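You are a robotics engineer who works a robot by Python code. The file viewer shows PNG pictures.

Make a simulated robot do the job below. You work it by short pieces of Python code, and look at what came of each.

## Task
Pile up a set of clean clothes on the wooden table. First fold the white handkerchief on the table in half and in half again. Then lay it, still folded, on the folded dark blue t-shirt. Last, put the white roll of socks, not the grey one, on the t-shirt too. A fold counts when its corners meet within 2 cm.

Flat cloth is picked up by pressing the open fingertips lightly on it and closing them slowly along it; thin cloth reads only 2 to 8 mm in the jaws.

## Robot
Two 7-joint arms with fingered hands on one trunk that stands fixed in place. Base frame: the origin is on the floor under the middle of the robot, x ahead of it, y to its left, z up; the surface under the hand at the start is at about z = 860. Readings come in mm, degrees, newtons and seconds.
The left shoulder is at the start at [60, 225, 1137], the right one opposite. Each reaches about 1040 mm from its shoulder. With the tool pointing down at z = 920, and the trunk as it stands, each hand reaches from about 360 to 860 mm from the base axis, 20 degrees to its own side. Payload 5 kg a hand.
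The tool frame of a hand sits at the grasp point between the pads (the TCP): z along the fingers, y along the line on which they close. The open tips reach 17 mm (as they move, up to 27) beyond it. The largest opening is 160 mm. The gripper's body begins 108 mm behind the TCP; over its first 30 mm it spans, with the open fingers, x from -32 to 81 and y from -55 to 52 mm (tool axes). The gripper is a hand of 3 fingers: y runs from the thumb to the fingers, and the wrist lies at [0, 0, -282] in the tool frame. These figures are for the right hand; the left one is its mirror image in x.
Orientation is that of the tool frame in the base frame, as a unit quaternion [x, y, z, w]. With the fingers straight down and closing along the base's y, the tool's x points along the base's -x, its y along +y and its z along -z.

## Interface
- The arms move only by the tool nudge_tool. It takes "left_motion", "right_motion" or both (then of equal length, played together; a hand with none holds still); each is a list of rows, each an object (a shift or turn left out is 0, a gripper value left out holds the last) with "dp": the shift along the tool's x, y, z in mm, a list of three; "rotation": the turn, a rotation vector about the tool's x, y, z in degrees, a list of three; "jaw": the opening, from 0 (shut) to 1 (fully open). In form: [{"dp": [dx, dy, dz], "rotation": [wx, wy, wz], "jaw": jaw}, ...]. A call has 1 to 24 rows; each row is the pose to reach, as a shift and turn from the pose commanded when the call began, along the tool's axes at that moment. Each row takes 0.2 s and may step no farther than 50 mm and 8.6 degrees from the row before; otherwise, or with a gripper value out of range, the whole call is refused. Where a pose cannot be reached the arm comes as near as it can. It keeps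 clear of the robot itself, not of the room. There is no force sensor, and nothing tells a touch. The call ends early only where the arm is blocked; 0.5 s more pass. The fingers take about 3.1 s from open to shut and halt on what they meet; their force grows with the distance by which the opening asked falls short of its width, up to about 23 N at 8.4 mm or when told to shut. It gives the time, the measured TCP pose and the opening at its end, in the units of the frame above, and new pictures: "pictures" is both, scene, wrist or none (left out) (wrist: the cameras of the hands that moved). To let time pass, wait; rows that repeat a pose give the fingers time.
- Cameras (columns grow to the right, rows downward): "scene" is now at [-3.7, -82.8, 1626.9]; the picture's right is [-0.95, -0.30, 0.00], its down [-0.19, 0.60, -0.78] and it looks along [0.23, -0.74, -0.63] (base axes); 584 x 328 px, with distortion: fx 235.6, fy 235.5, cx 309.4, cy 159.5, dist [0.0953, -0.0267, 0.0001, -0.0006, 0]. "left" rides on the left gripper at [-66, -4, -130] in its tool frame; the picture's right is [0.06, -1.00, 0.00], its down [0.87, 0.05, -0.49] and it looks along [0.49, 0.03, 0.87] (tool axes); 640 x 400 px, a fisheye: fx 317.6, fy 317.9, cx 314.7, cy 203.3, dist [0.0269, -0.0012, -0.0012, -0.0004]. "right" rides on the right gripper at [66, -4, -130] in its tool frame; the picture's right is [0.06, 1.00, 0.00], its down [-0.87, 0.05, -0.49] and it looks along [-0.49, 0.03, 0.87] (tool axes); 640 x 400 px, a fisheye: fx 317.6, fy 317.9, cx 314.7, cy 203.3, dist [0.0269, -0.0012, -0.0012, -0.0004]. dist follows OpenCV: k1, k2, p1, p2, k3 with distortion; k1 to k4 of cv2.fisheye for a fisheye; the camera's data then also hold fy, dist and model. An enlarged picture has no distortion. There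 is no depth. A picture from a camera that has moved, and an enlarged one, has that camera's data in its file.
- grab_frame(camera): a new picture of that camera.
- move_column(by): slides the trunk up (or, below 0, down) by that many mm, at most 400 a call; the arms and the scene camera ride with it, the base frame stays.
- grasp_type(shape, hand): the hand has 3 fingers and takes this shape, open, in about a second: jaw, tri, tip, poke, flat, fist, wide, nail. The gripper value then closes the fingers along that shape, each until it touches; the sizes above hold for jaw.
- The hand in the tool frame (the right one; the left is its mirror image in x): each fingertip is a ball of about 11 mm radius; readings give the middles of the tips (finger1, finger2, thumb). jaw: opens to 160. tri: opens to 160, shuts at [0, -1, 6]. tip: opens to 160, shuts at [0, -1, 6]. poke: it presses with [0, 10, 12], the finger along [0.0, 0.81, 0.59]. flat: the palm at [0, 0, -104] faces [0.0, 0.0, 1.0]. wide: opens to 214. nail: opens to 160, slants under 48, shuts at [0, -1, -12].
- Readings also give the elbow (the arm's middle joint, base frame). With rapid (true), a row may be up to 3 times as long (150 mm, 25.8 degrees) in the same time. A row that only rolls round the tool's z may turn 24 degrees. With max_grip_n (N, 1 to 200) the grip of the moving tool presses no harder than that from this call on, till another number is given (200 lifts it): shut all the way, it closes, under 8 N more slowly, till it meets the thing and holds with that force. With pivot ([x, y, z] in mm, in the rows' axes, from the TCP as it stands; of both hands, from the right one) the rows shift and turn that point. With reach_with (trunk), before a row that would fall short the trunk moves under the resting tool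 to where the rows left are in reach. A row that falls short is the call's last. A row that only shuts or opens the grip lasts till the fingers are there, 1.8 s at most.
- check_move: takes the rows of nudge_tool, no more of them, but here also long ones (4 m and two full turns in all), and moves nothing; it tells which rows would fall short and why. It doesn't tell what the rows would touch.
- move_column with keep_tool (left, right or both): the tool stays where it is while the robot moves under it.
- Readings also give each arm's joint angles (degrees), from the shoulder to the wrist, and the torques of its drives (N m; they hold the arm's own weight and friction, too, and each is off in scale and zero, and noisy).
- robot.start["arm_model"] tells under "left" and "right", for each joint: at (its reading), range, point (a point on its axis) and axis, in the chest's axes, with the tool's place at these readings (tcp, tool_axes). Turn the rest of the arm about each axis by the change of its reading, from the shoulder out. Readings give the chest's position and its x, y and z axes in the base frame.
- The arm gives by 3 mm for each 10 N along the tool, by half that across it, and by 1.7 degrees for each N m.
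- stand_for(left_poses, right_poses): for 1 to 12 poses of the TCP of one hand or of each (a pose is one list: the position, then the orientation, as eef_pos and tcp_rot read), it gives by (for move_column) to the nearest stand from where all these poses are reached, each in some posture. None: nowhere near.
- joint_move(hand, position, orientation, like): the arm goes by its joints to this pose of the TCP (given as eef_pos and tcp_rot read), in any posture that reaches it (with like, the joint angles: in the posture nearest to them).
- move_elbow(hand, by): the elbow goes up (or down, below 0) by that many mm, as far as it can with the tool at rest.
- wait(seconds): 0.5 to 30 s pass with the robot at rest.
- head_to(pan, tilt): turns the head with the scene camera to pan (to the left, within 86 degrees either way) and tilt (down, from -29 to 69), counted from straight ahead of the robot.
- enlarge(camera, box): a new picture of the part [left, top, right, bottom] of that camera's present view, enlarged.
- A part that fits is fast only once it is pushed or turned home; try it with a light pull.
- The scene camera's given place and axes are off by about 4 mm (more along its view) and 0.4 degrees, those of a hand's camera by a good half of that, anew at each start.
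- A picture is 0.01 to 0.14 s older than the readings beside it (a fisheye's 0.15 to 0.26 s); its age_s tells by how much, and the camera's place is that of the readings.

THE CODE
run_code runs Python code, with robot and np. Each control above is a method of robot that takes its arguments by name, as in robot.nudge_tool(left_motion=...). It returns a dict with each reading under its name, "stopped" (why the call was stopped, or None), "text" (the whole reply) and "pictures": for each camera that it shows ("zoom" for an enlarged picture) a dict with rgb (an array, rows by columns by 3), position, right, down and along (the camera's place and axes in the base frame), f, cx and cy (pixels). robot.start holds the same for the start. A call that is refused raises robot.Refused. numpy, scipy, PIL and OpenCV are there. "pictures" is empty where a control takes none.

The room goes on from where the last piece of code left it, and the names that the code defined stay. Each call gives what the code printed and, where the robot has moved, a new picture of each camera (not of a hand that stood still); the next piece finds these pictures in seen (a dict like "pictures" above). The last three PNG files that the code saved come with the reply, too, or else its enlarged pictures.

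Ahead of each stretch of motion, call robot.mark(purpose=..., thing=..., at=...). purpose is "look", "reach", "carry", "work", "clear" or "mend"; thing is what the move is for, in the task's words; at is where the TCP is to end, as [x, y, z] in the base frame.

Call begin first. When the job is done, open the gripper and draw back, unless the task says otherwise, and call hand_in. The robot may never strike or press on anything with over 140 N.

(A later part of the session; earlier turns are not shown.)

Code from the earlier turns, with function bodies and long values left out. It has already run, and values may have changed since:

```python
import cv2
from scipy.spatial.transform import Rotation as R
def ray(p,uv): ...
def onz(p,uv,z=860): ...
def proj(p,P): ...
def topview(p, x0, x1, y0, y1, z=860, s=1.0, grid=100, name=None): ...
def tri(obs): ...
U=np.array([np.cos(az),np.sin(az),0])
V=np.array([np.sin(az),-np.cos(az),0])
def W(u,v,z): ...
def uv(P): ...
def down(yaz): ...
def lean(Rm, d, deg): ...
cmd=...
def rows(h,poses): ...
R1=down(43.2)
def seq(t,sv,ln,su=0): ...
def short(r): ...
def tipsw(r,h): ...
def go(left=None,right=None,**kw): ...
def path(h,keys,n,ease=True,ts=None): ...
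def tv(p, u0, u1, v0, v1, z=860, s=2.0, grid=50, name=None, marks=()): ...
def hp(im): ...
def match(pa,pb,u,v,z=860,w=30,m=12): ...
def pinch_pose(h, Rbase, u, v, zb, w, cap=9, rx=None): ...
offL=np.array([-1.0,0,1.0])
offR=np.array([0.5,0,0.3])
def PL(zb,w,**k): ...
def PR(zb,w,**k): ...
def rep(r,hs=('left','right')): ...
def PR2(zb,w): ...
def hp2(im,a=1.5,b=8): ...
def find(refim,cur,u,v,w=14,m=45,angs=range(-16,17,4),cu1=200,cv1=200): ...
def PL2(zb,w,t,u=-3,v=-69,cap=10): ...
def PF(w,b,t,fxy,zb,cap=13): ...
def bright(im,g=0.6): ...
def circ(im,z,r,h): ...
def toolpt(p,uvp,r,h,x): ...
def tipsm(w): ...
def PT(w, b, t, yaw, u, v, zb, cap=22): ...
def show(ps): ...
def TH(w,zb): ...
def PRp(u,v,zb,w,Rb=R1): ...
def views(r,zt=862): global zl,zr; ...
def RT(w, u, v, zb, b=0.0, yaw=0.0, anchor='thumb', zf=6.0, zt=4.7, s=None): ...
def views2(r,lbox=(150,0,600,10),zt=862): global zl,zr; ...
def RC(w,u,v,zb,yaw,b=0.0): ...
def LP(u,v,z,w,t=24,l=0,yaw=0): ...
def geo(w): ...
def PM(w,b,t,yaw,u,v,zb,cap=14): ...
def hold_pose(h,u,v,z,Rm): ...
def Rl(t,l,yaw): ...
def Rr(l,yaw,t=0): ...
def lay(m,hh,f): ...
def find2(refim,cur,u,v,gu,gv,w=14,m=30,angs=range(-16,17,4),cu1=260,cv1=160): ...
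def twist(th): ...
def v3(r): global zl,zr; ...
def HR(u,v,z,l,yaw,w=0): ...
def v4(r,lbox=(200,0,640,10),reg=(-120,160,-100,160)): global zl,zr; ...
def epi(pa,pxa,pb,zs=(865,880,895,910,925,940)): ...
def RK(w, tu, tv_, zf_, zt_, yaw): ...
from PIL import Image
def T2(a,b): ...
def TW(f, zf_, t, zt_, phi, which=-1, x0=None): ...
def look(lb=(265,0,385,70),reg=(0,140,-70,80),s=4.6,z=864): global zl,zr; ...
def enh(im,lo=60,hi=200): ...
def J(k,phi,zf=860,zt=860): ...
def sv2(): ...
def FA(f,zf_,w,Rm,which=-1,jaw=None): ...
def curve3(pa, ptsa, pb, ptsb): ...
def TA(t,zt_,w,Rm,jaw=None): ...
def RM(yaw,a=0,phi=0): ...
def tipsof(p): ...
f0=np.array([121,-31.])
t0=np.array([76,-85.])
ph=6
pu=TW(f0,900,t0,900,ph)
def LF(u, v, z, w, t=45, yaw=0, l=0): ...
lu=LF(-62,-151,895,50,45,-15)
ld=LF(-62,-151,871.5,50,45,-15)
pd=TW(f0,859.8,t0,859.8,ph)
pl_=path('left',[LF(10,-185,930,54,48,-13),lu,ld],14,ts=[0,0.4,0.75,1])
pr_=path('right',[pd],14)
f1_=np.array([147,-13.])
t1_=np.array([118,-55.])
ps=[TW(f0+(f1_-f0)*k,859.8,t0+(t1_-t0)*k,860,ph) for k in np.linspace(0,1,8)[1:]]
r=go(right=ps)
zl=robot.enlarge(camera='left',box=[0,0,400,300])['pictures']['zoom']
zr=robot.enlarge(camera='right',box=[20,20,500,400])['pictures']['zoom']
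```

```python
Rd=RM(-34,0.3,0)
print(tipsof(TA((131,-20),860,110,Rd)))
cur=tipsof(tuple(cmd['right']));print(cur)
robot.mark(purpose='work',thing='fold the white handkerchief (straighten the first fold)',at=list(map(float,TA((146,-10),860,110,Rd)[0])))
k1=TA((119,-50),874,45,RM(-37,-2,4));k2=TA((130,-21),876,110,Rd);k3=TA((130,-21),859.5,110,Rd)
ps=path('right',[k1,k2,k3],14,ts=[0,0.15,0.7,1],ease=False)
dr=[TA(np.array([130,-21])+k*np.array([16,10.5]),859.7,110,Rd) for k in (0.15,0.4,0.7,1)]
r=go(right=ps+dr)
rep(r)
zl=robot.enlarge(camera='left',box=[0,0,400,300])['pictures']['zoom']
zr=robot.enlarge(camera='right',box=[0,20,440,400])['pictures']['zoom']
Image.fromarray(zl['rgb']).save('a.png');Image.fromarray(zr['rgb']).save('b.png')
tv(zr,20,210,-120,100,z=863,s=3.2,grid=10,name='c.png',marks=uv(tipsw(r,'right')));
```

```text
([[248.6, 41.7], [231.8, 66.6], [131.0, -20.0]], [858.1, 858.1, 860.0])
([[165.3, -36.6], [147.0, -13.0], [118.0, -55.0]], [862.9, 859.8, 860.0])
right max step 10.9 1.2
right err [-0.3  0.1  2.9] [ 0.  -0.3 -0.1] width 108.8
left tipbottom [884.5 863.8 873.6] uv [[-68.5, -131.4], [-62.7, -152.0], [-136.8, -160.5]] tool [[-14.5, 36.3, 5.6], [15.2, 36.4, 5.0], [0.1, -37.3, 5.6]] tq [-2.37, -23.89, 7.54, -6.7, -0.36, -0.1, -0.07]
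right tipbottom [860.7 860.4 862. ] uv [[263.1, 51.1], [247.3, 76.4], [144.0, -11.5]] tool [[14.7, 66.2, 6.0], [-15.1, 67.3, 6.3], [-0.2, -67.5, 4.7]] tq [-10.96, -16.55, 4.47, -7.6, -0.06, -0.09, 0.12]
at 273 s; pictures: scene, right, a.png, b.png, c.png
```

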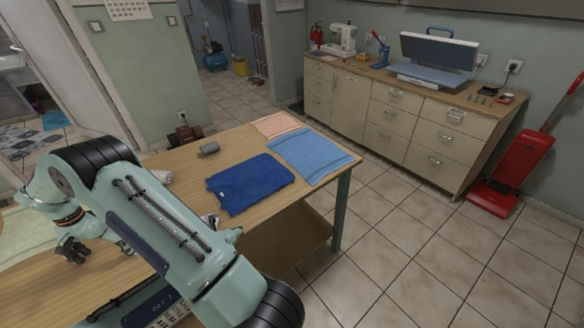

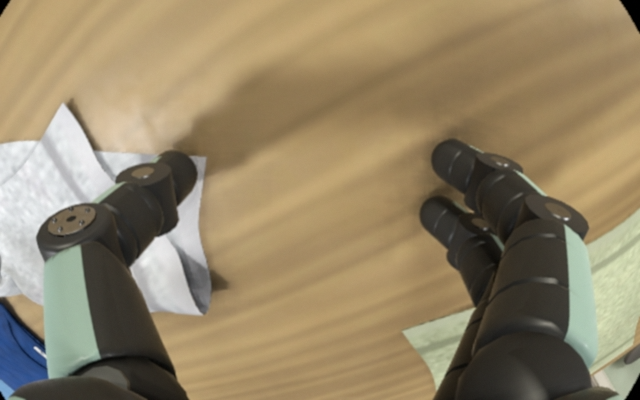

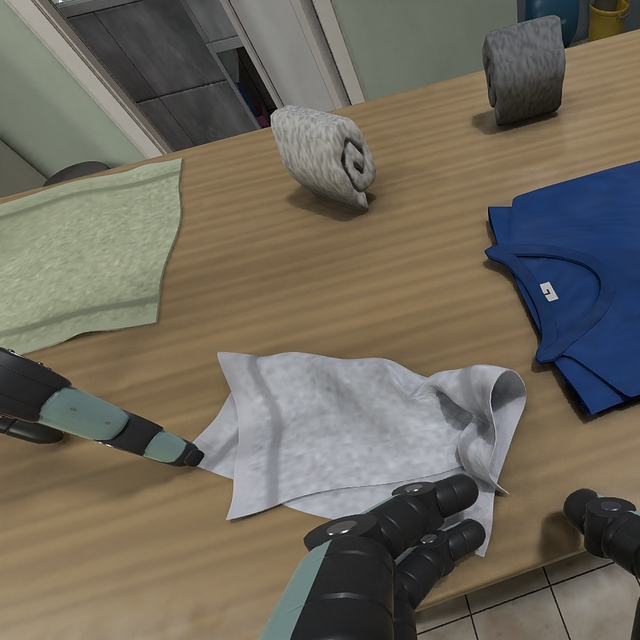

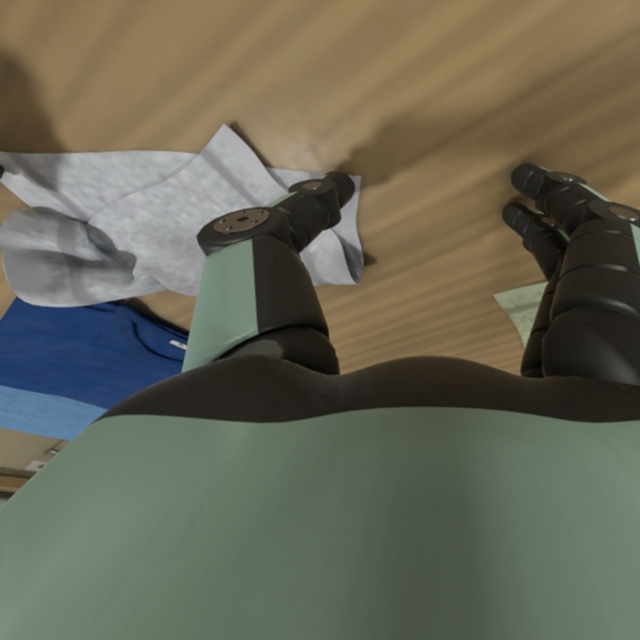

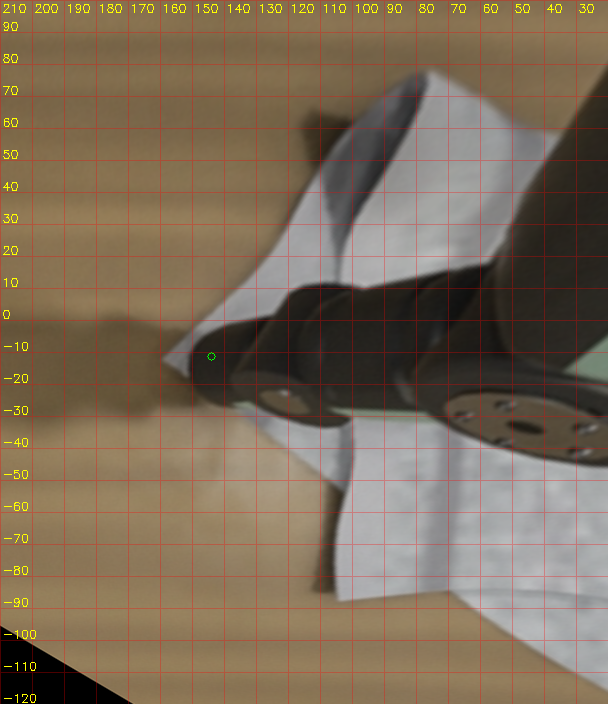

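```python
Rd=RM(-34,-1.5,0)
tb=np.array([97,-79.]);te=np.array([156,-19.5])
robot.mark(purpose='work',thing='fold the white handkerchief (straighten the first fold)',at=list(map(float,TA(te,860,110,Rd)[0])))
ps=path('right',[TA((144,-13),876,110,Rd),TA((104,-72),882,110,Rd),TA(tb,872,110,Rd),TA(tb,859.5,110,Rd)],12,ts=[0,0.2,0.62,0.78,1],ease=False)
sv=list(cmd['right']);cmd['right']=list(ps[-1])
dr=path('right',[TA((128,-50),859.5,110,Rd),TA(te,859.5,110,Rd)],11)
cmd['right']=sv
r=go(right=ps+dr)
rep(r)
zl=robot.enlarge(camera='left',box=[0,0,400,300])['pictures']['zoom']
zr=robot.enlarge(camera='right',box=[0,20,440,400])['pictures']['zoom']
Image.fromarray(zl['rgb']).save('a.png');Image.fromarray(zr['rgb']).save('b.png')
tv(zr,20,210,-120,100,z=863,s=3.2,grid=10,name='c.png',marks=uv(tipsw(r,'right')));
```

```text
right max step 18.5 0.8
right max step 10.1 0.0
right err [0.3 0.2 2.4] [-0.2  0.5 -0. ] width 110.4
left tipbottom [884.6 863.9 873.7] uv [[-68.4, -131.4], [-62.6, -152.0], [-136.7, -160.5]] tool [[-14.5, 36.3, 5.6], [15.2, 36.4, 5.0], [0.1, -37.3, 5.6]] tq [-2.15, -24.29, 7.82, -6.08, -0.36, -0.2, 0.04]
right tipbottom [863.1 862.6 861.4] uv [[273.5, 42.3], [256.1, 67.3], [156.1, -20.0]] tool [[14.7, 66.2, 6.0], [-15.8, 65.8, 6.5], [0.6, -65.9, 5.5]] tq [-11.14, -17.32, 3.84, -8.11, -0.25, -0.27, 0.09]
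at 278 s; pictures: scene, right, a.png, b.png, c.png
```

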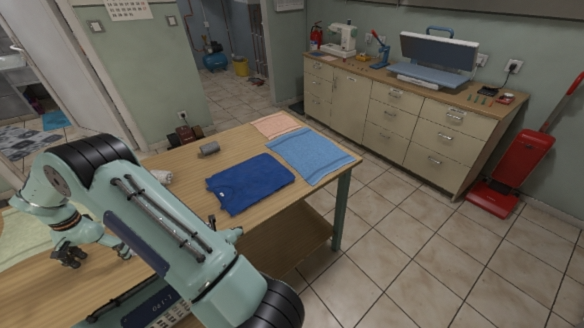

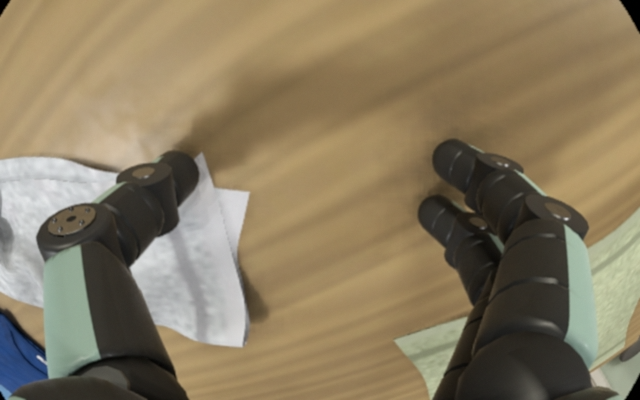

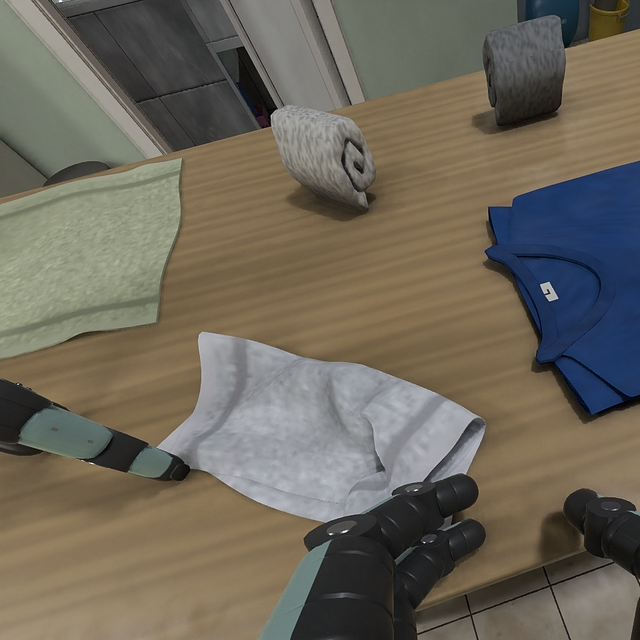

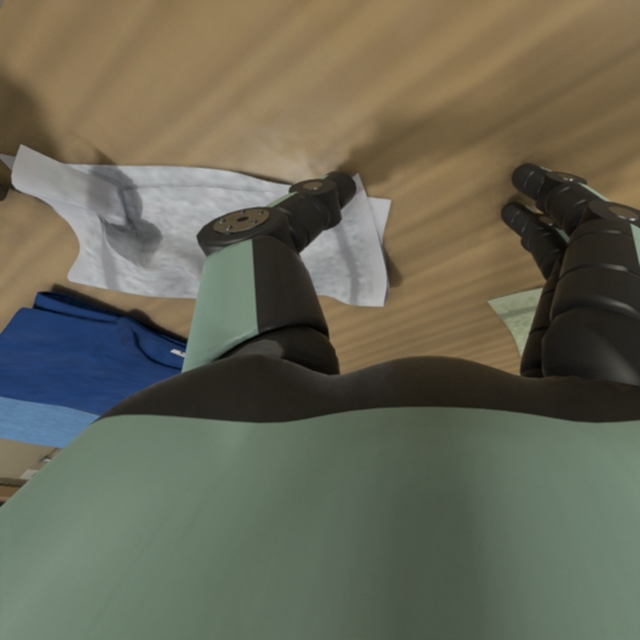

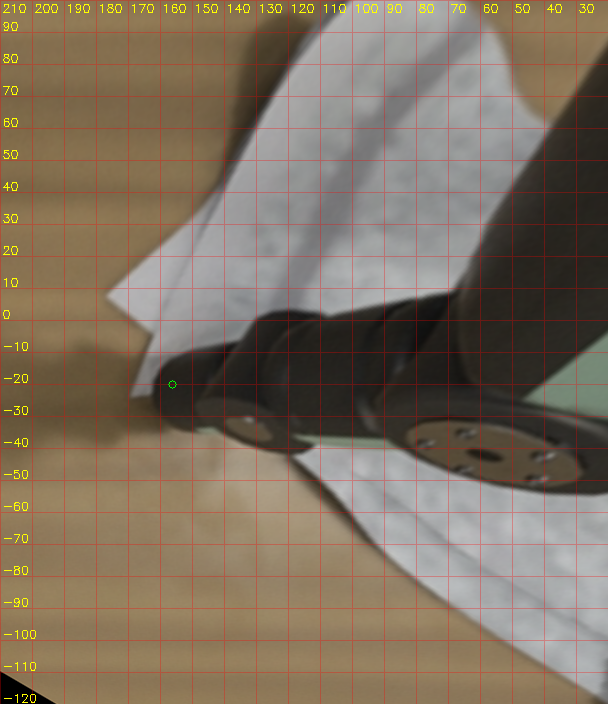

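```python
zl=robot.enlarge(camera='left',box=[130,60,370,300])['pictures']['zoom']
zr=robot.enlarge(camera='right',box=[0,120,120,280])['pictures']['zoom']
Image.fromarray(zl['rgb']).save('a.png');Image.fromarray(zr['rgb']).save('b.png')
pl=robot.grab_frame(camera='left')['pictures']['left']
tv(pl,-150,200,-200,150,z=863,s=2,grid=50,name='c.png',marks=uv(tipsw(r,'left')));
```

```text
at 278 s; pictures: a.png, b.png, c.png
```

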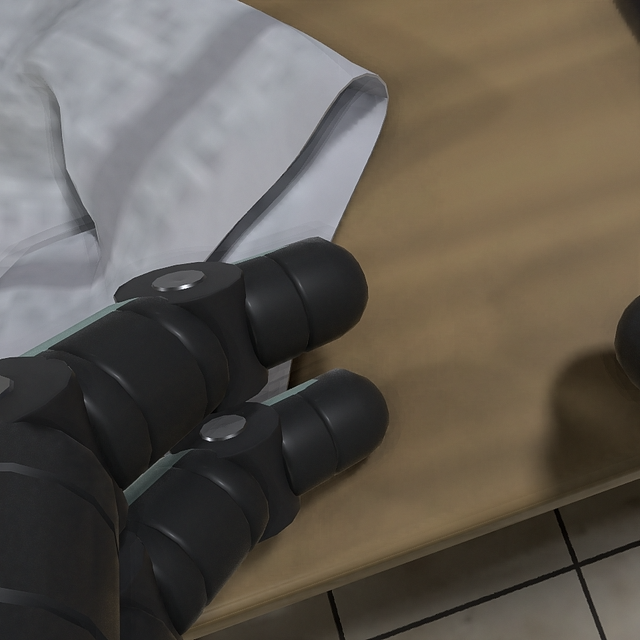

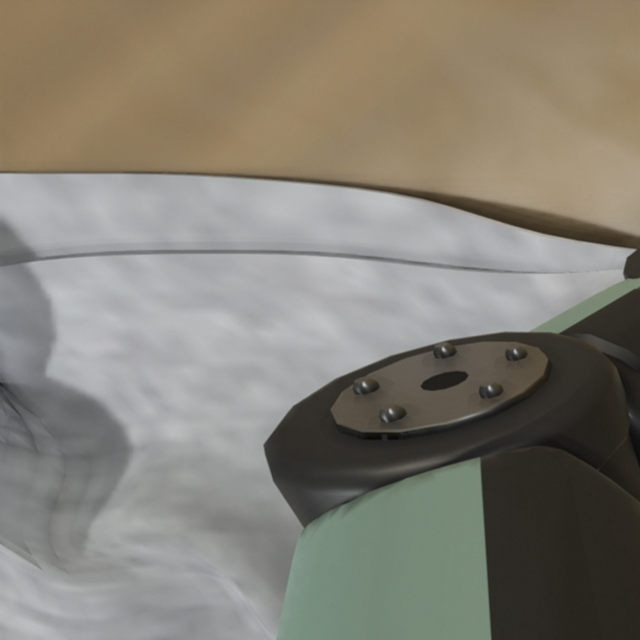

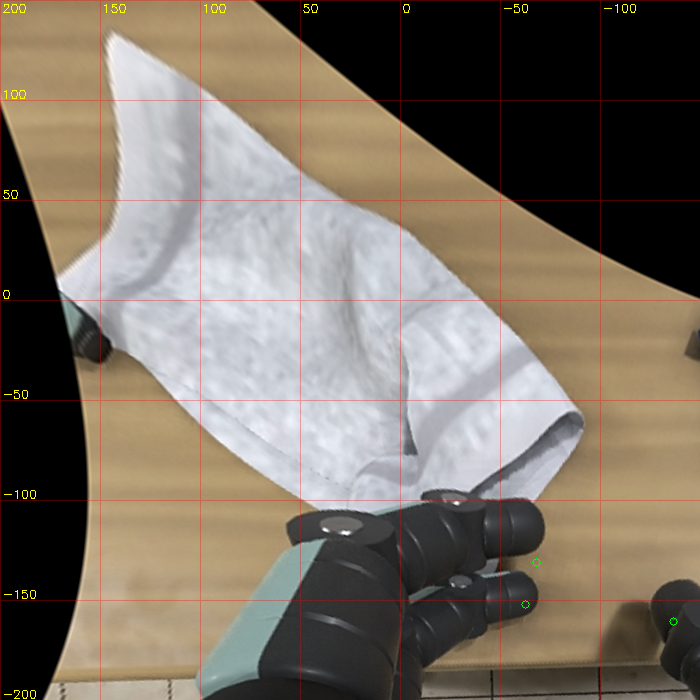

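```python
zr=robot.enlarge(camera='right',box=[0,20,440,400])['pictures']['zoom']
zz=robot.enlarge(camera='right',box=[0,100,6,240])['pictures']['zoom']
print(zz['rgb'].shape)
Image.fromarray(zz['rgb']).save('a.png')
tv(zz,-120,100,-200,0,z=863,s=3.2,grid=10,name='c.png',marks=uv(tipsw(r,'left')));
zs=robot.enlarge(camera='scene',box=[130,190,240,290])['pictures']['zoom']
Image.fromarray(zs['rgb']).save('b.png')
```

```text
(640, 640, 3)
at 278 s; pictures: a.png, c.png, b.png
```

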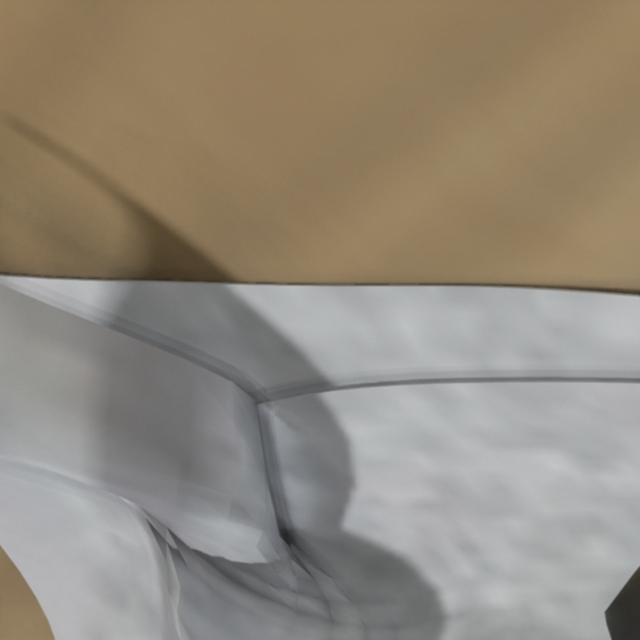

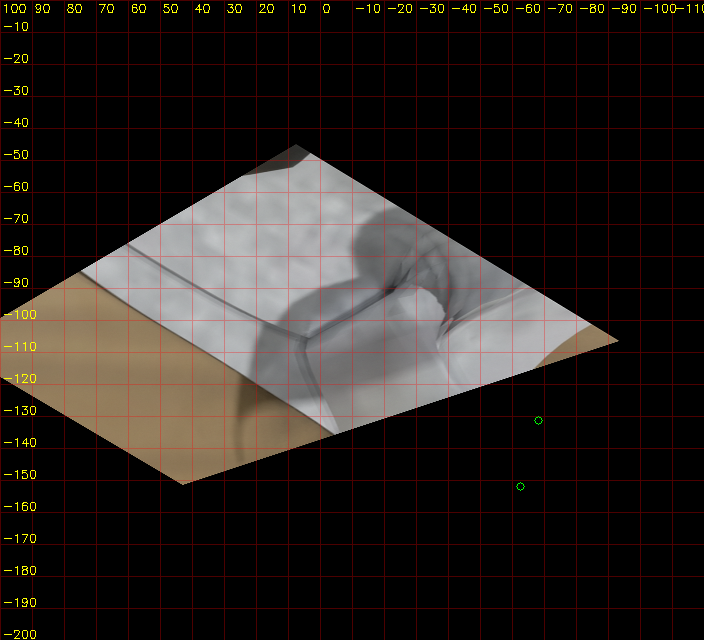

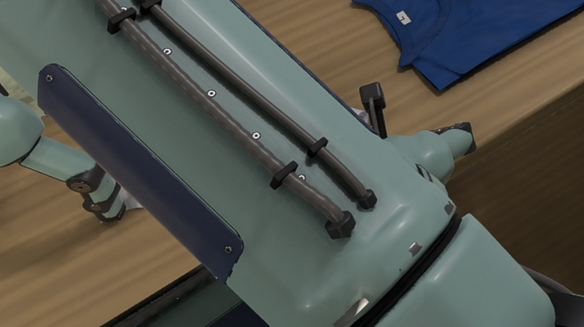

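```python
lv=LF(-40,-225,915,50,50,-15)
robot.mark(purpose='clear',thing='white handkerchief',at=list(map(float,lv[0])))
ps=path('left',[LF(-76,-165,880,50,45,-15),LF(-72,-205,900,50,47,-15),lv],9)
r=go(left=ps)
rep(r,['left'])
zl=robot.enlarge(camera='left',box=[20,0,400,200])['pictures']['zoom']
zr=robot.enlarge(camera='right',box=[0,20,440,400])['pictures']['zoom']
Image.fromarray(zl['rgb']).save('a.png');Image.fromarray(zr['rgb']).save('b.png')
tv(zl,-150,200,-200,150,z=863,s=2,grid=50,name='c.png',marks=uv(tipsw(r,'left')));
```

```text
left max step 17.6 1.0
left err [ -8.8 -18.1  -7.7] [ 1.5  0.7 -0.1] width 49.9
left tipbottom [917.8 896.  906.7] uv [[-62.6, -198.6], [-57.2, -218.1], [-131.1, -227.1]] tool [[-14.5, 36.3, 5.6], [15.2, 36.4, 5.0], [0.1, -37.3, 5.6]] tq [-2.4, -24.06, 9.71, -6.43, -1.36, -0.48, -0.26]
at 280 s; pictures: scene, left, a.png, b.png, c.png
```

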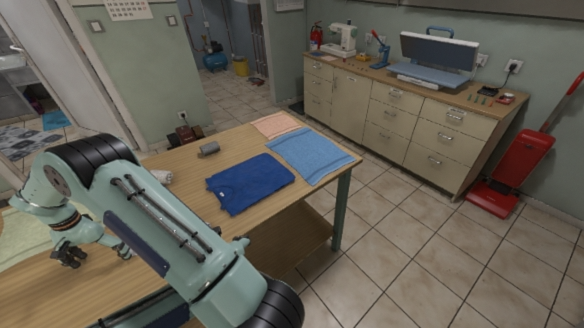

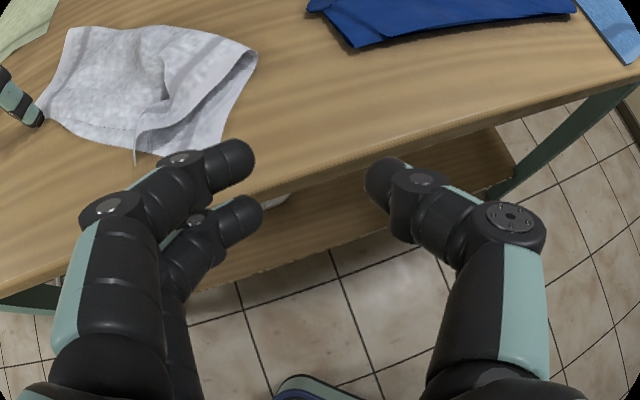

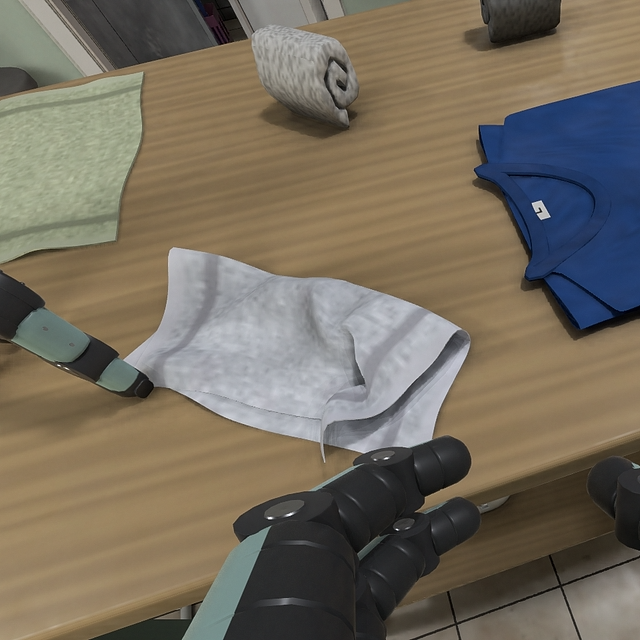

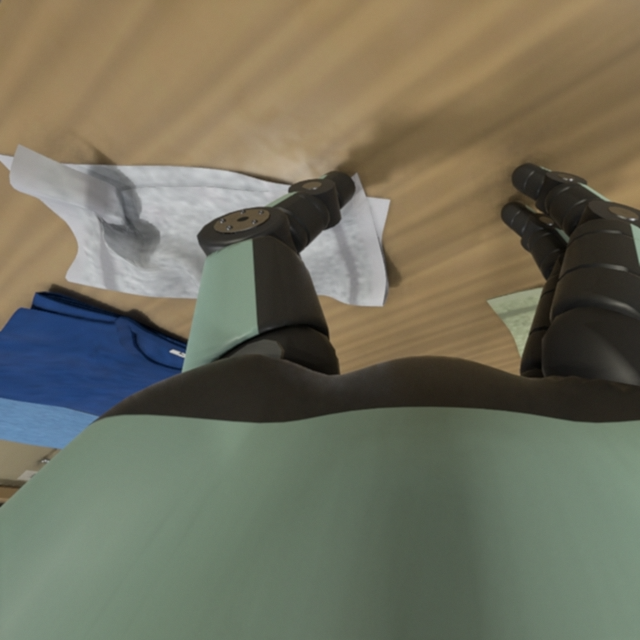

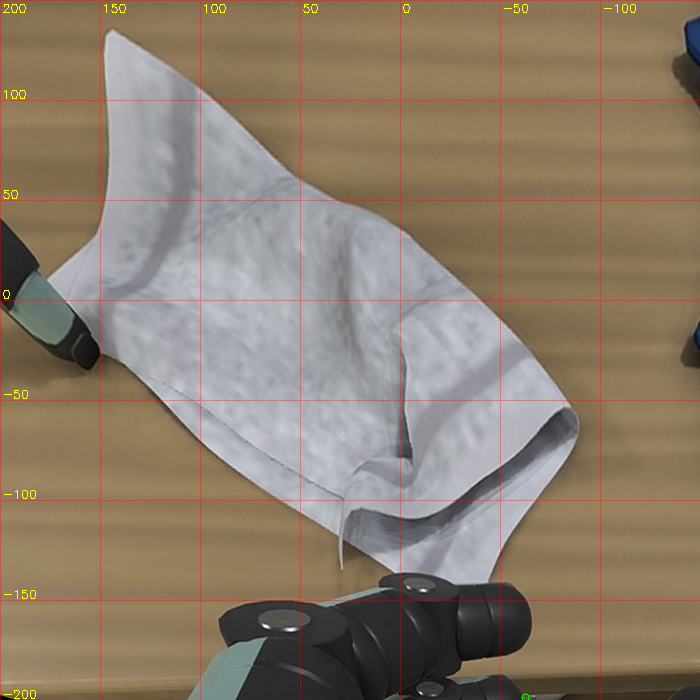

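```python
print(r['text'][:700])
zl=robot.enlarge(camera='left',box=[90,70,240,200])['pictures']['zoom']
zr=robot.enlarge(camera='right',box=[0,0,200,400])['pictures']['zoom']
Image.fromarray(cv2.resize(enh(zl['rgb'],40,200),None,fx=1.4,fy=1.4,interpolation=cv2.INTER_CUBIC)).save('a.png');Image.fromarray(cv2.resize(enh(zr['rgb'],40,200),None,fx=1.4,fy=1.4,interpolation=cv2.INTER_CUBIC)).save('b.png')
```

```text
clock: 280.3
left_eef_pos: [278.4, -499.7, 921.6]
left_tcp_rot: [0.469, 0.782, -0.21, 0.352]
left_grip_width: 49.9
left_shape: jaw
left_fingertips: [[-14.5, 36.3, 5.6], [15.2, 36.4, 5.0], [0.1, -37.3, 5.6]]
left_joint angles: [-37.7, 87.2, 54.4, 98.6, -149.8, 69.9, 162.3]
left_joint torques: [-2.4, -24.06, 9.71, -6.43, -1.36, -0.48, -0.26]
left_elbow: [356.8, -28.5, 1225.9]
left hand out of reach, approached as far as the arm can: row 8 (row 8: the arm would meet the other arm; short by 14.0 mm and 1.0 degrees)
right_eef_pos: [664.6, -464.3, 878.6]
right_tcp_rot: [0.648, 0.761, 0.006, 0.007]
right_grip_width: 110.6
right_shape: jaw
right_fingertips: [[14.7, 66.2, 6.0], [-15.8, 65.8, 6.5], [0
at 280 s; pictures: a.png, b.png
```

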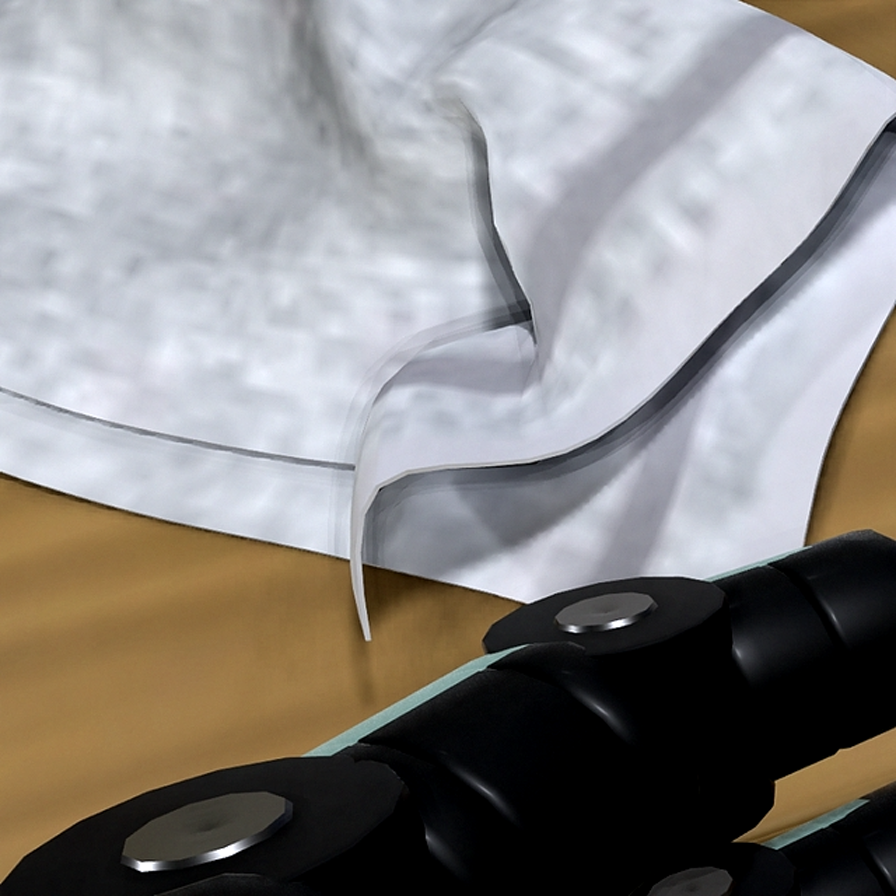

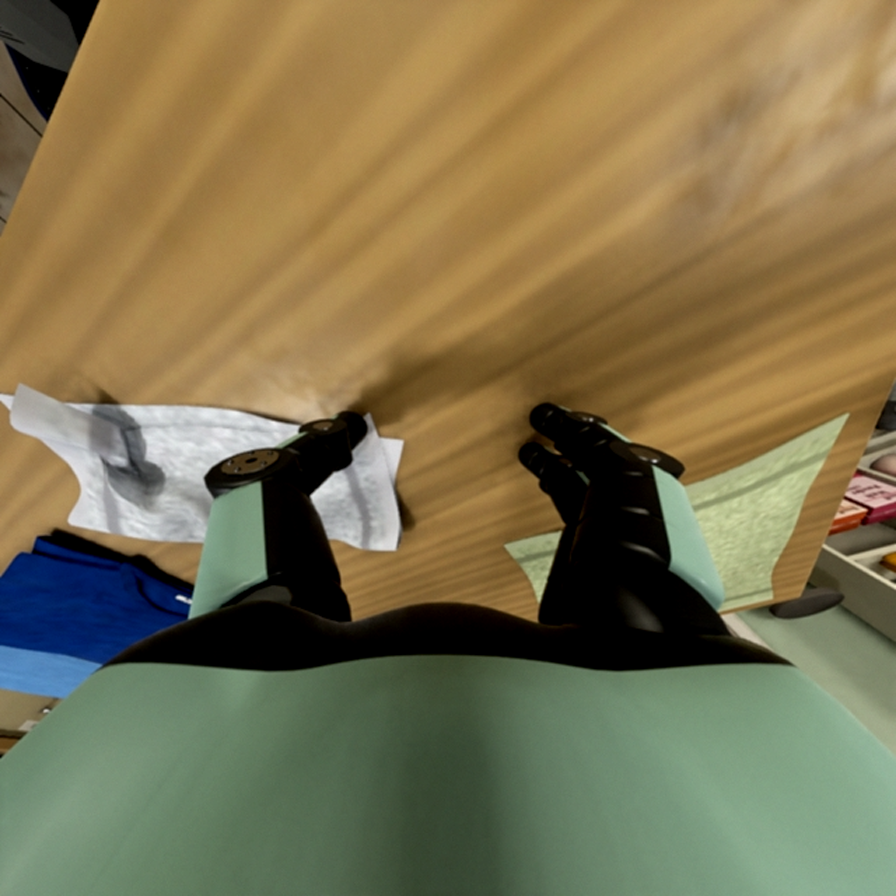

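```python
print(offL,offR)
cmd['left']=[np.array(r['left_eef_pos'],float)-offL,R.from_quat(r['left_tcp_rot']),50/160]
print('tip',T2(np.array([368,640])/1.4,np.array([22,384])/1.4))
print('top',T2(np.array([380,488])/1.4,np.array([10,422])/1.4))
print('base',T2(np.array([355,467])/1.4,np.array([92,420])/1.4))
print('Et',T2(np.array([896,110])/1.4,np.array([68,522])/1.4))
print('right elbow',uv(r['right_elbow']),r['right_elbow'][2],'left elbow',uv(r['left_elbow']),r['left_elbow'][2])
for t_,yw in [(50,-15),(60,-10),(70,0),(60,10),(70,-25)]:
    p=LP(22,-118,892,50,t=t_,yaw=yw)
    print(t_,yw,robot.check_move(left_motion=rows('left',[p]))['text'][:160].replace('\n',' | '))
```

```text
[-1.  0.  1.] [0.5 0.  0.3]
tip ([18.2, -143.7], np.float64(879.9), [3.2, 3.2])
top ([6.9, -128.6], np.float64(892.8), [2.8, 2.8])
base ([19.2, -112.8], np.float64(878.0), [0.5, 0.5])
Et ([-81.0, -79.1], np.float64(887.6), [2.4, 2.4])
right elbow [  47.9 -245. ] 1347.3 left elbow [ 285.7 -511.2] 1225.9
50 -15 every row is in reach | left fingertips at the last pose, as now bent (base frame): [[470.0, -489.0, 904.0], [461.0, -472.0, 881.0], [401.0, -514.0, 893.0]]
60 -10 left hand would fall short: row 1 (row 1: joint 5, 7 at its end (1 is at the shoulder); short by 19.0 mm and 3.0 degrees; another posture of the arm reaches the
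70 0 left hand would fall short: row 1 (row 1: joint 5, 7 at its end (1 is at the shoulder); short by 87.0 mm and 16.0 degrees; another posture of the arm reaches th
60 10 left hand would fall short: row 1 (row 1: joint 5, 7 at its end (1 is at the shoulder); short by 19.0 mm and 4.0 degrees; another posture of the arm reaches the
70 -25 left hand would fall short: row 1 (row 1: joint 5, 7 at its end (1 is at the shoulder); short by 88.0 mm and 14.0 degrees; another posture of the arm reaches th
at 280 s; pictures: scene
```

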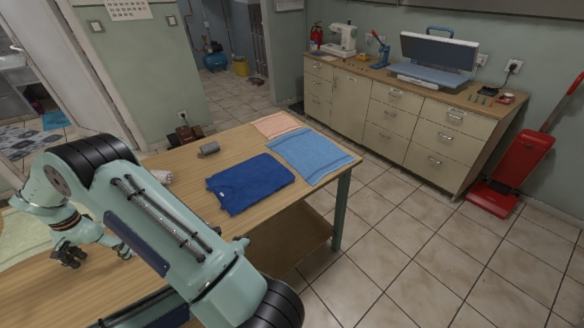

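```python
e1=np.array([0.826,0.563]);e2=np.array([0.563,-0.826])
t2=te+4*e2+20*e1
robot.mark(purpose='work',thing='fold the white handkerchief (straighten the first fold)',at=list(map(float,TA(t2,860,110,Rd)[0])))
ps=[TA(te+3*e2+1*e1,860,110,Rd),TA(te+5*e2+5*e1,860,110,Rd),TA(te+5*e2+11*e1,860,110,Rd),TA(te+4*e2+17*e1,860,110,Rd),TA(t2,860,110,Rd)]
r=go(right=ps)
rep(r,['right'])
zl=robot.enlarge(camera='left',box=[0,0,300,200])['pictures']['zoom']
zr=robot.enlarge(camera='right',box=[0,20,440,400])['pictures']['zoom']
Image.fromarray(zl['rgb']).save('a.png');Image.fromarray(zr['rgb']).save('b.png')
tv(zr,60,230,-80,120,z=863,s=3.4,grid=10,name='c.png',marks=uv(tipsw(r,'right')));
```

```text
right err [ 1.2 -0.3  2.7] [-0.2  0.3  0. ] width 111.0
right tipbottom [864.1 863.7 862.1] uv [[292.6, 51.2], [275.3, 76.3], [174.6, -11.3]] tool [[14.7, 66.2, 6.0], [-15.8, 65.8, 6.5], [0.6, -66.6, 5.3]] tq [-10.96, -18.69, 3.16, -7.67, 0.01, 0.03, 0.11]
at 282 s; pictures: scene, right, a.png, b.png, c.png
```

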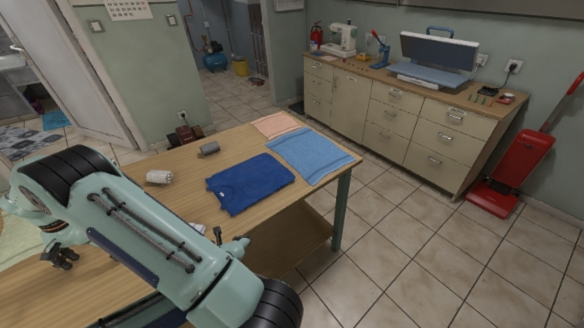

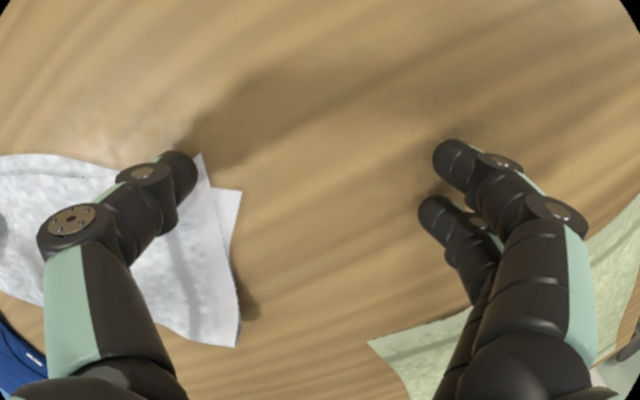

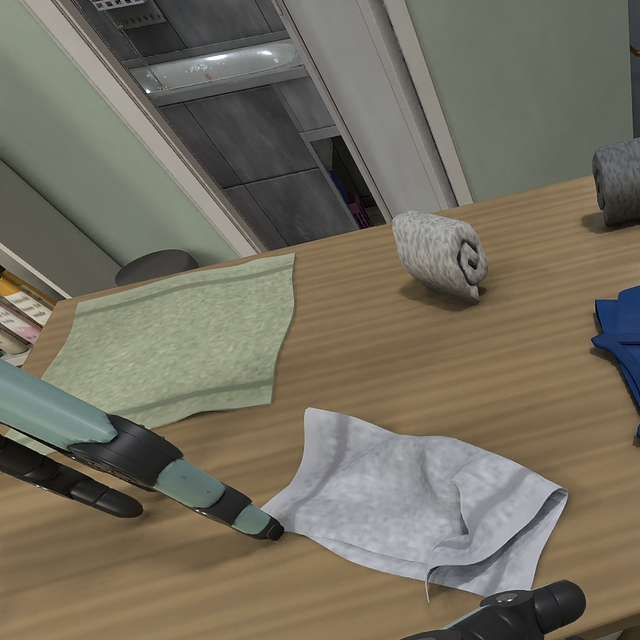

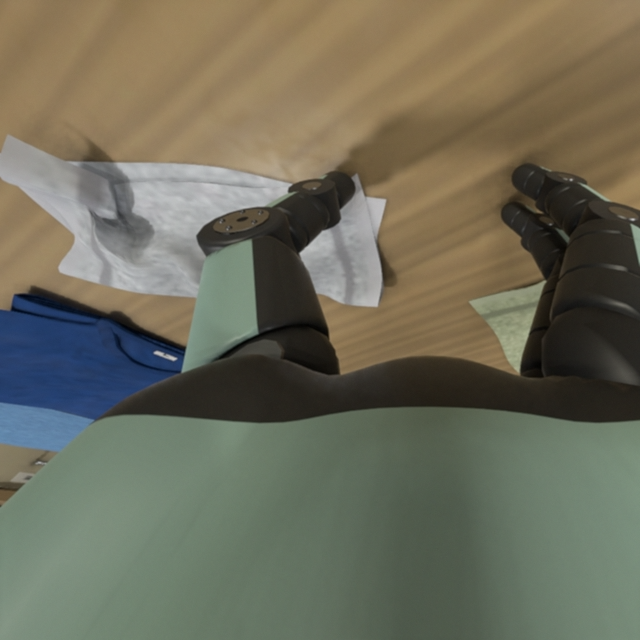

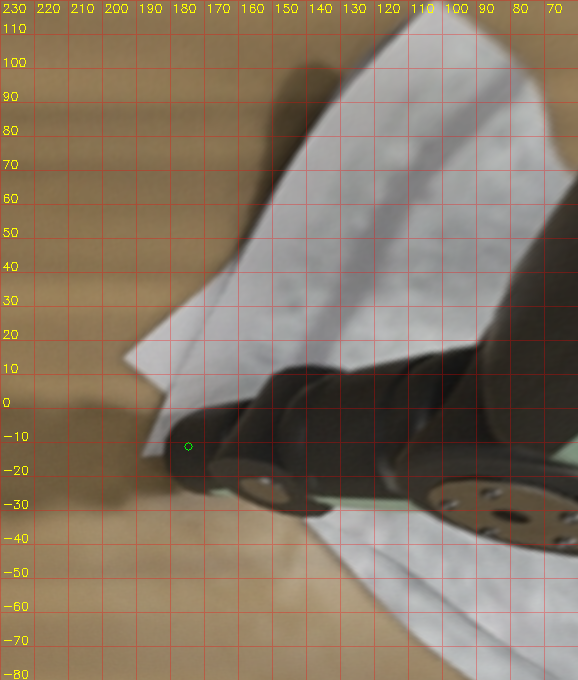

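```python
lv=LP(150,-250,945,60,t=50,yaw=-10)
pl_=path('left',[LP(20,-225,918,54,t=48,yaw=-14),lv],16)
print(robot.check_move(left_motion=rows('left',pl_))['text'][:300])
rv=HR(32,-118,935,0,5,w=50)
pr_=path('right',[TA(t2,885,110,Rd),HR(170,-10,935,0,-25,w=85),rv],16,ts=[0,0.2,0.45,1])
print(robot.check_move(left_motion=rows('left',pl_),right_motion=rows('right',pr_))['text'][:500])
```

```text
left max step 20.4 0.7
left hand would fall short: row 1, 2, 3, 4, 5, 6, 7, 8, 9, 10, 11, 12, 13, 14, 15, 16 (row 1: the arm would meet the other arm; short by 7.0 mm and 0.0 degrees; another posture of the arm reaches the last pose; with reach_with the robot looks for a place from which the rows are in reach)
left finger
right max step 31.0 4.5
every row is in reach
left fingertips at the last pose, as now bent (base frame): [[472.0, -301.0, 956.0], [462.0, -285.0, 933.0], [406.0, -333.0, 945.0]]
right fingertips at the last pose, as now bent (base frame): [[474.0, -429.0, 933.0], [496.0, -449.0, 932.0], [396.0, -539.0, 934.0]]
at 282 s; pictures: scene
```

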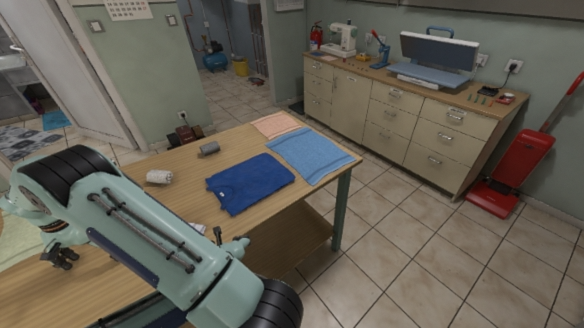

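```python
_go=go
def go(left=None,right=None,**kw):
    r=_go(left=left,right=right,**kw)
    for h,off in (('left',offL),('right',offR)):
        if h+' hand out of reach' in r['text']:
            print([l for l in r['text'].split('\n') if 'out of reach' in l])
            cmd[h]=[np.array(r[h+'_eef_pos'],float)-off,R.from_quat(r[h+'_tcp_rot']),cmd[h][2]]
    return r
robot.mark(purpose='reach',thing='tucked corner of the white handkerchief',at=list(map(float,rv[0])))
r=go(left=pl_,right=pr_)
rep(r)
zl=robot.enlarge(camera='left',box=[220,0,540,10])['pictures']['zoom']
zr=robot.enlarge(camera='right',box=[160,0,560,360])['pictures']['zoom'];sv2()
tv(zr,-100,220,-180,140,z=863,s=2.2,grid=20,name='c.png',marks=uv(tipsw(r,'right')));
```

```text
left err [-154.3 -188.7  -26.1] [ 1.3  0.8 -5.1] width 49.9
right err [243.   30.3 -52.4] [  0.6  -1.4 -39. ] width 110.3
['left hand out of reach, approached as far as the arm can: row 2 (row 2: the arm would meet the other arm; short by 14.0 mm and 0.0 degrees)']
left tipbottom [917.2 895.4 906.3] uv [[-58.8, -198.4], [-53.5, -217.8], [-127.3, -226.9]] tool [[-14.5, 36.3, 5.6], [15.2, 36.4, 5.0], [0.1, -37.3, 5.6]] tq [-2.05, -23.86, 9.43, -7.42, -1.29, -0.61, -0.04]
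right tipbottom [870.5 870.  867.8] uv [[292.8, 50.8], [275.4, 75.9], [174.8, -11.7]] tool [[14.7, 66.2, 6.0], [-15.8, 65.8, 6.5], [0.6, -66.6, 5.3]] tq [-11.74, -17.97, 2.83, -8.17, -0.21, 0.28, 0.07]
at 283 s; pictures: scene, right, left, a.png, b.png, c.png
```

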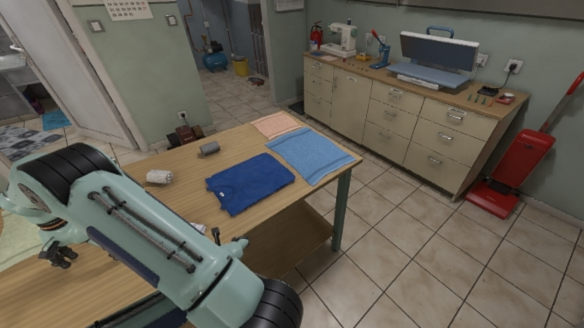

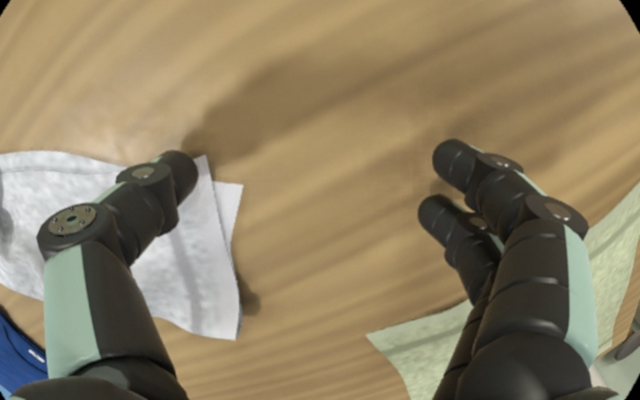

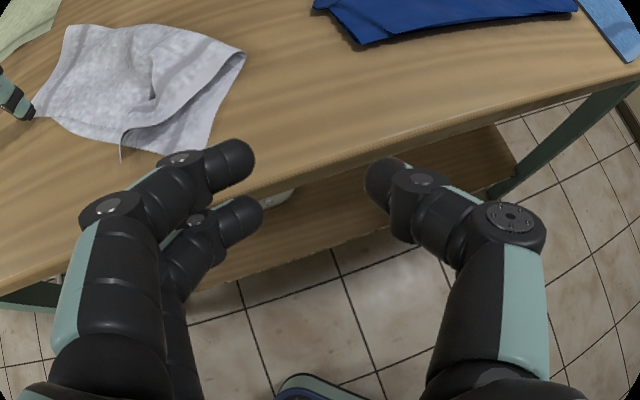

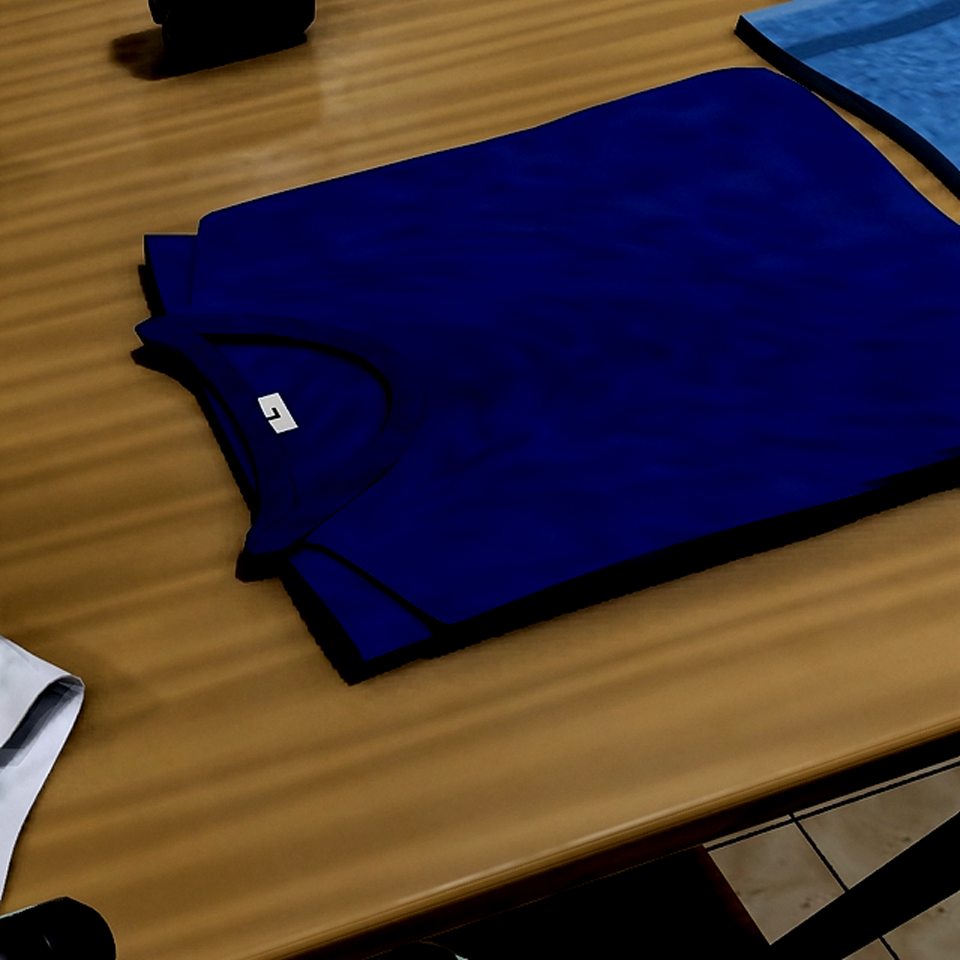

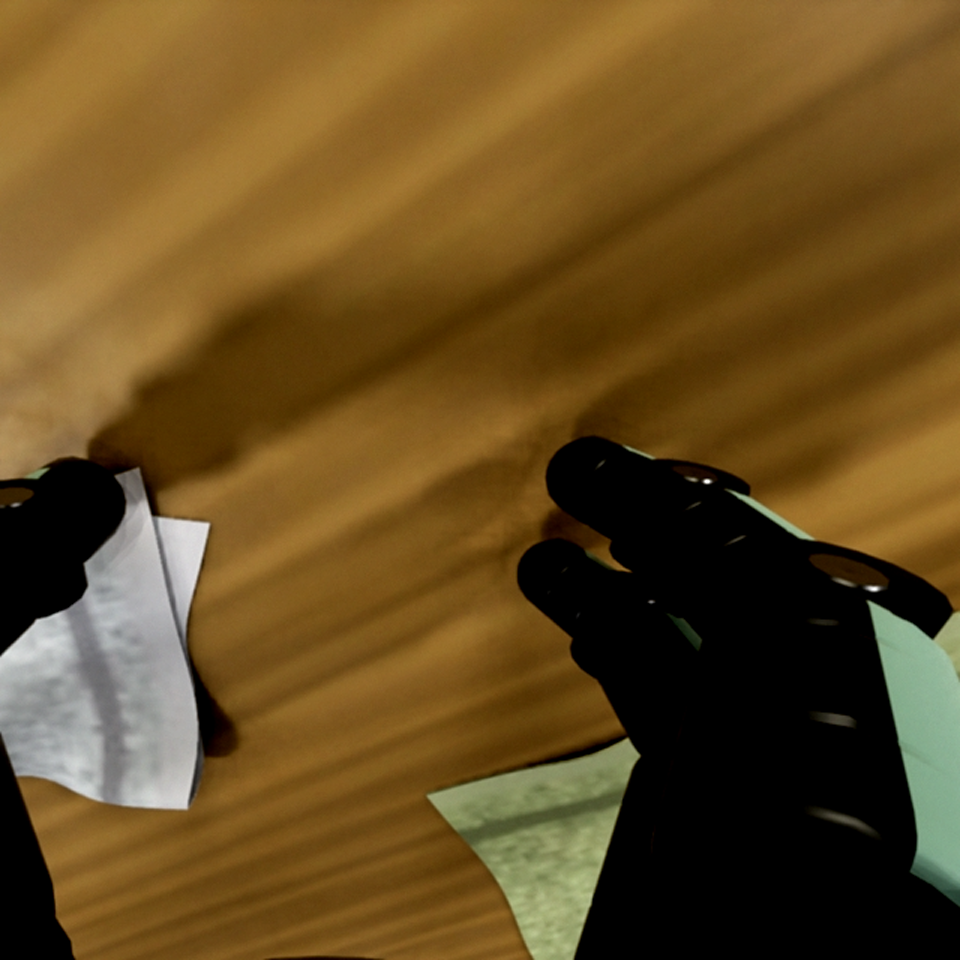

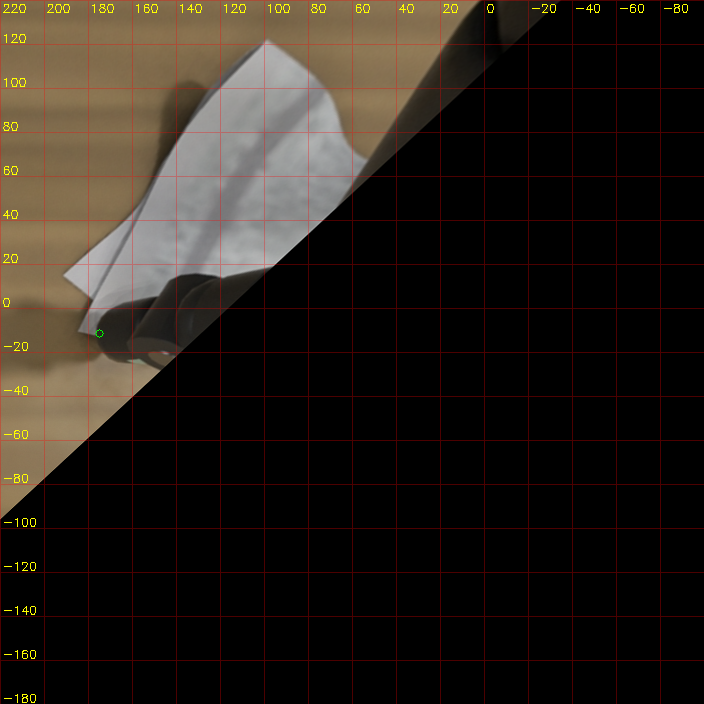

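```python
print((np.array(r['right_eef_pos'])-pr_[1][0]).round(1),(np.array(r['right_eef_pos'])-pr_[0][0]).round(1))
cmd['right']=list(pr_[1])
pr_=path('right',[TA(t2,890,108,Rd),HR(165,-15,940,0,-25,w=85),rv],20,ts=[0,0.12,0.35,1])
pl0=path('left',[LP(20,-225,912,54,t=48,yaw=-14),lv],13)
pl_=[tuple(cmd['left'])]*7+pl0
print(robot.check_move(left_motion=rows('left',pl_),right_motion=rows('right',pr_))['text'][:300])
_go2=go
def go(left=None,right=None,**kw):
    r=_go(left=left,right=right,**kw)
    if 'out of reach' in r['text'] or r['stopped']:
        print([l for l in r['text'].split('\n') if 'out of reach' in l])
        for h,off,ps in (('left',offL,left),('right',offR,right)):
            if ps is not None: cmd[h]=[np.array(r[h+'_eef_pos'],float)-off,R.from_quat(r[h+'_tcp_rot']),r[h+'_grip_width']/160 if cmd[h][2]>0 else 0]
    return r
r=go(left=pl_,right=pr_)
rep(r)
zl=robot.enlarge(camera='left',box=[220,0,540,10])['pictures']['zoom']
zr=robot.enlarge(camera='right',box=[160,0,560,360])['pictures']['zoom'];sv2()
tv(zr,-100,220,-180,140,z=863,s=2.2,grid=20,name='c.png',marks=uv(tipsw(r,'right')));
```

```text
[1.  0.1 0.1] [1.  0.1 5.2]
right max step 27.0 3.1
left max step 24.7 0.8
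every row is in reach
left fingertips at the last pose, as now bent (base frame): [[472.0, -300.0, 957.0], [462.0, -284.0, 934.0], [406.0, -332.0, 946.0]]
right fingertips at the last pose, as now bent (base frame): [[474.0, -429.0, 933.0], [496.0, -449.0, 932.0], [396.0, -539.0, 934.0]]
left err [-1.8 -0.3  2.3] [-0.1  0.   0.5] width 59.2
right err [0.2 0.2 1.8] [ 0.1 -0.1  0.1] width 49.0
left tipbottom [945.9 922.5 935.5] uv [[186.4, -232.7], [190.3, -252.9], [108.5, -257.4]] tool [[-15.4, 39.5, 6.8], [15.7, 40.1, 6.1], [0.0, -41.4, 4.7]] tq [-6.38, -19.76, 9.57, -6.62, -1.24, -0.35, -0.22]
right tipbottom [922.8 923.4 924.1] uv [[67.2, -136.7], [69.5, -106.4], [-5.4, -115.6]] tool [[15.2, 36.7, 6.3], [-15.2, 36.3, 5.7], [0.6, -37.5, 4.8]] tq [-6.0, -11.59, 4.61, -6.75, -0.35, 0.28, 0.04]
at 288 s; pictures: scene, right, left, a.png, b.png, c.png
```

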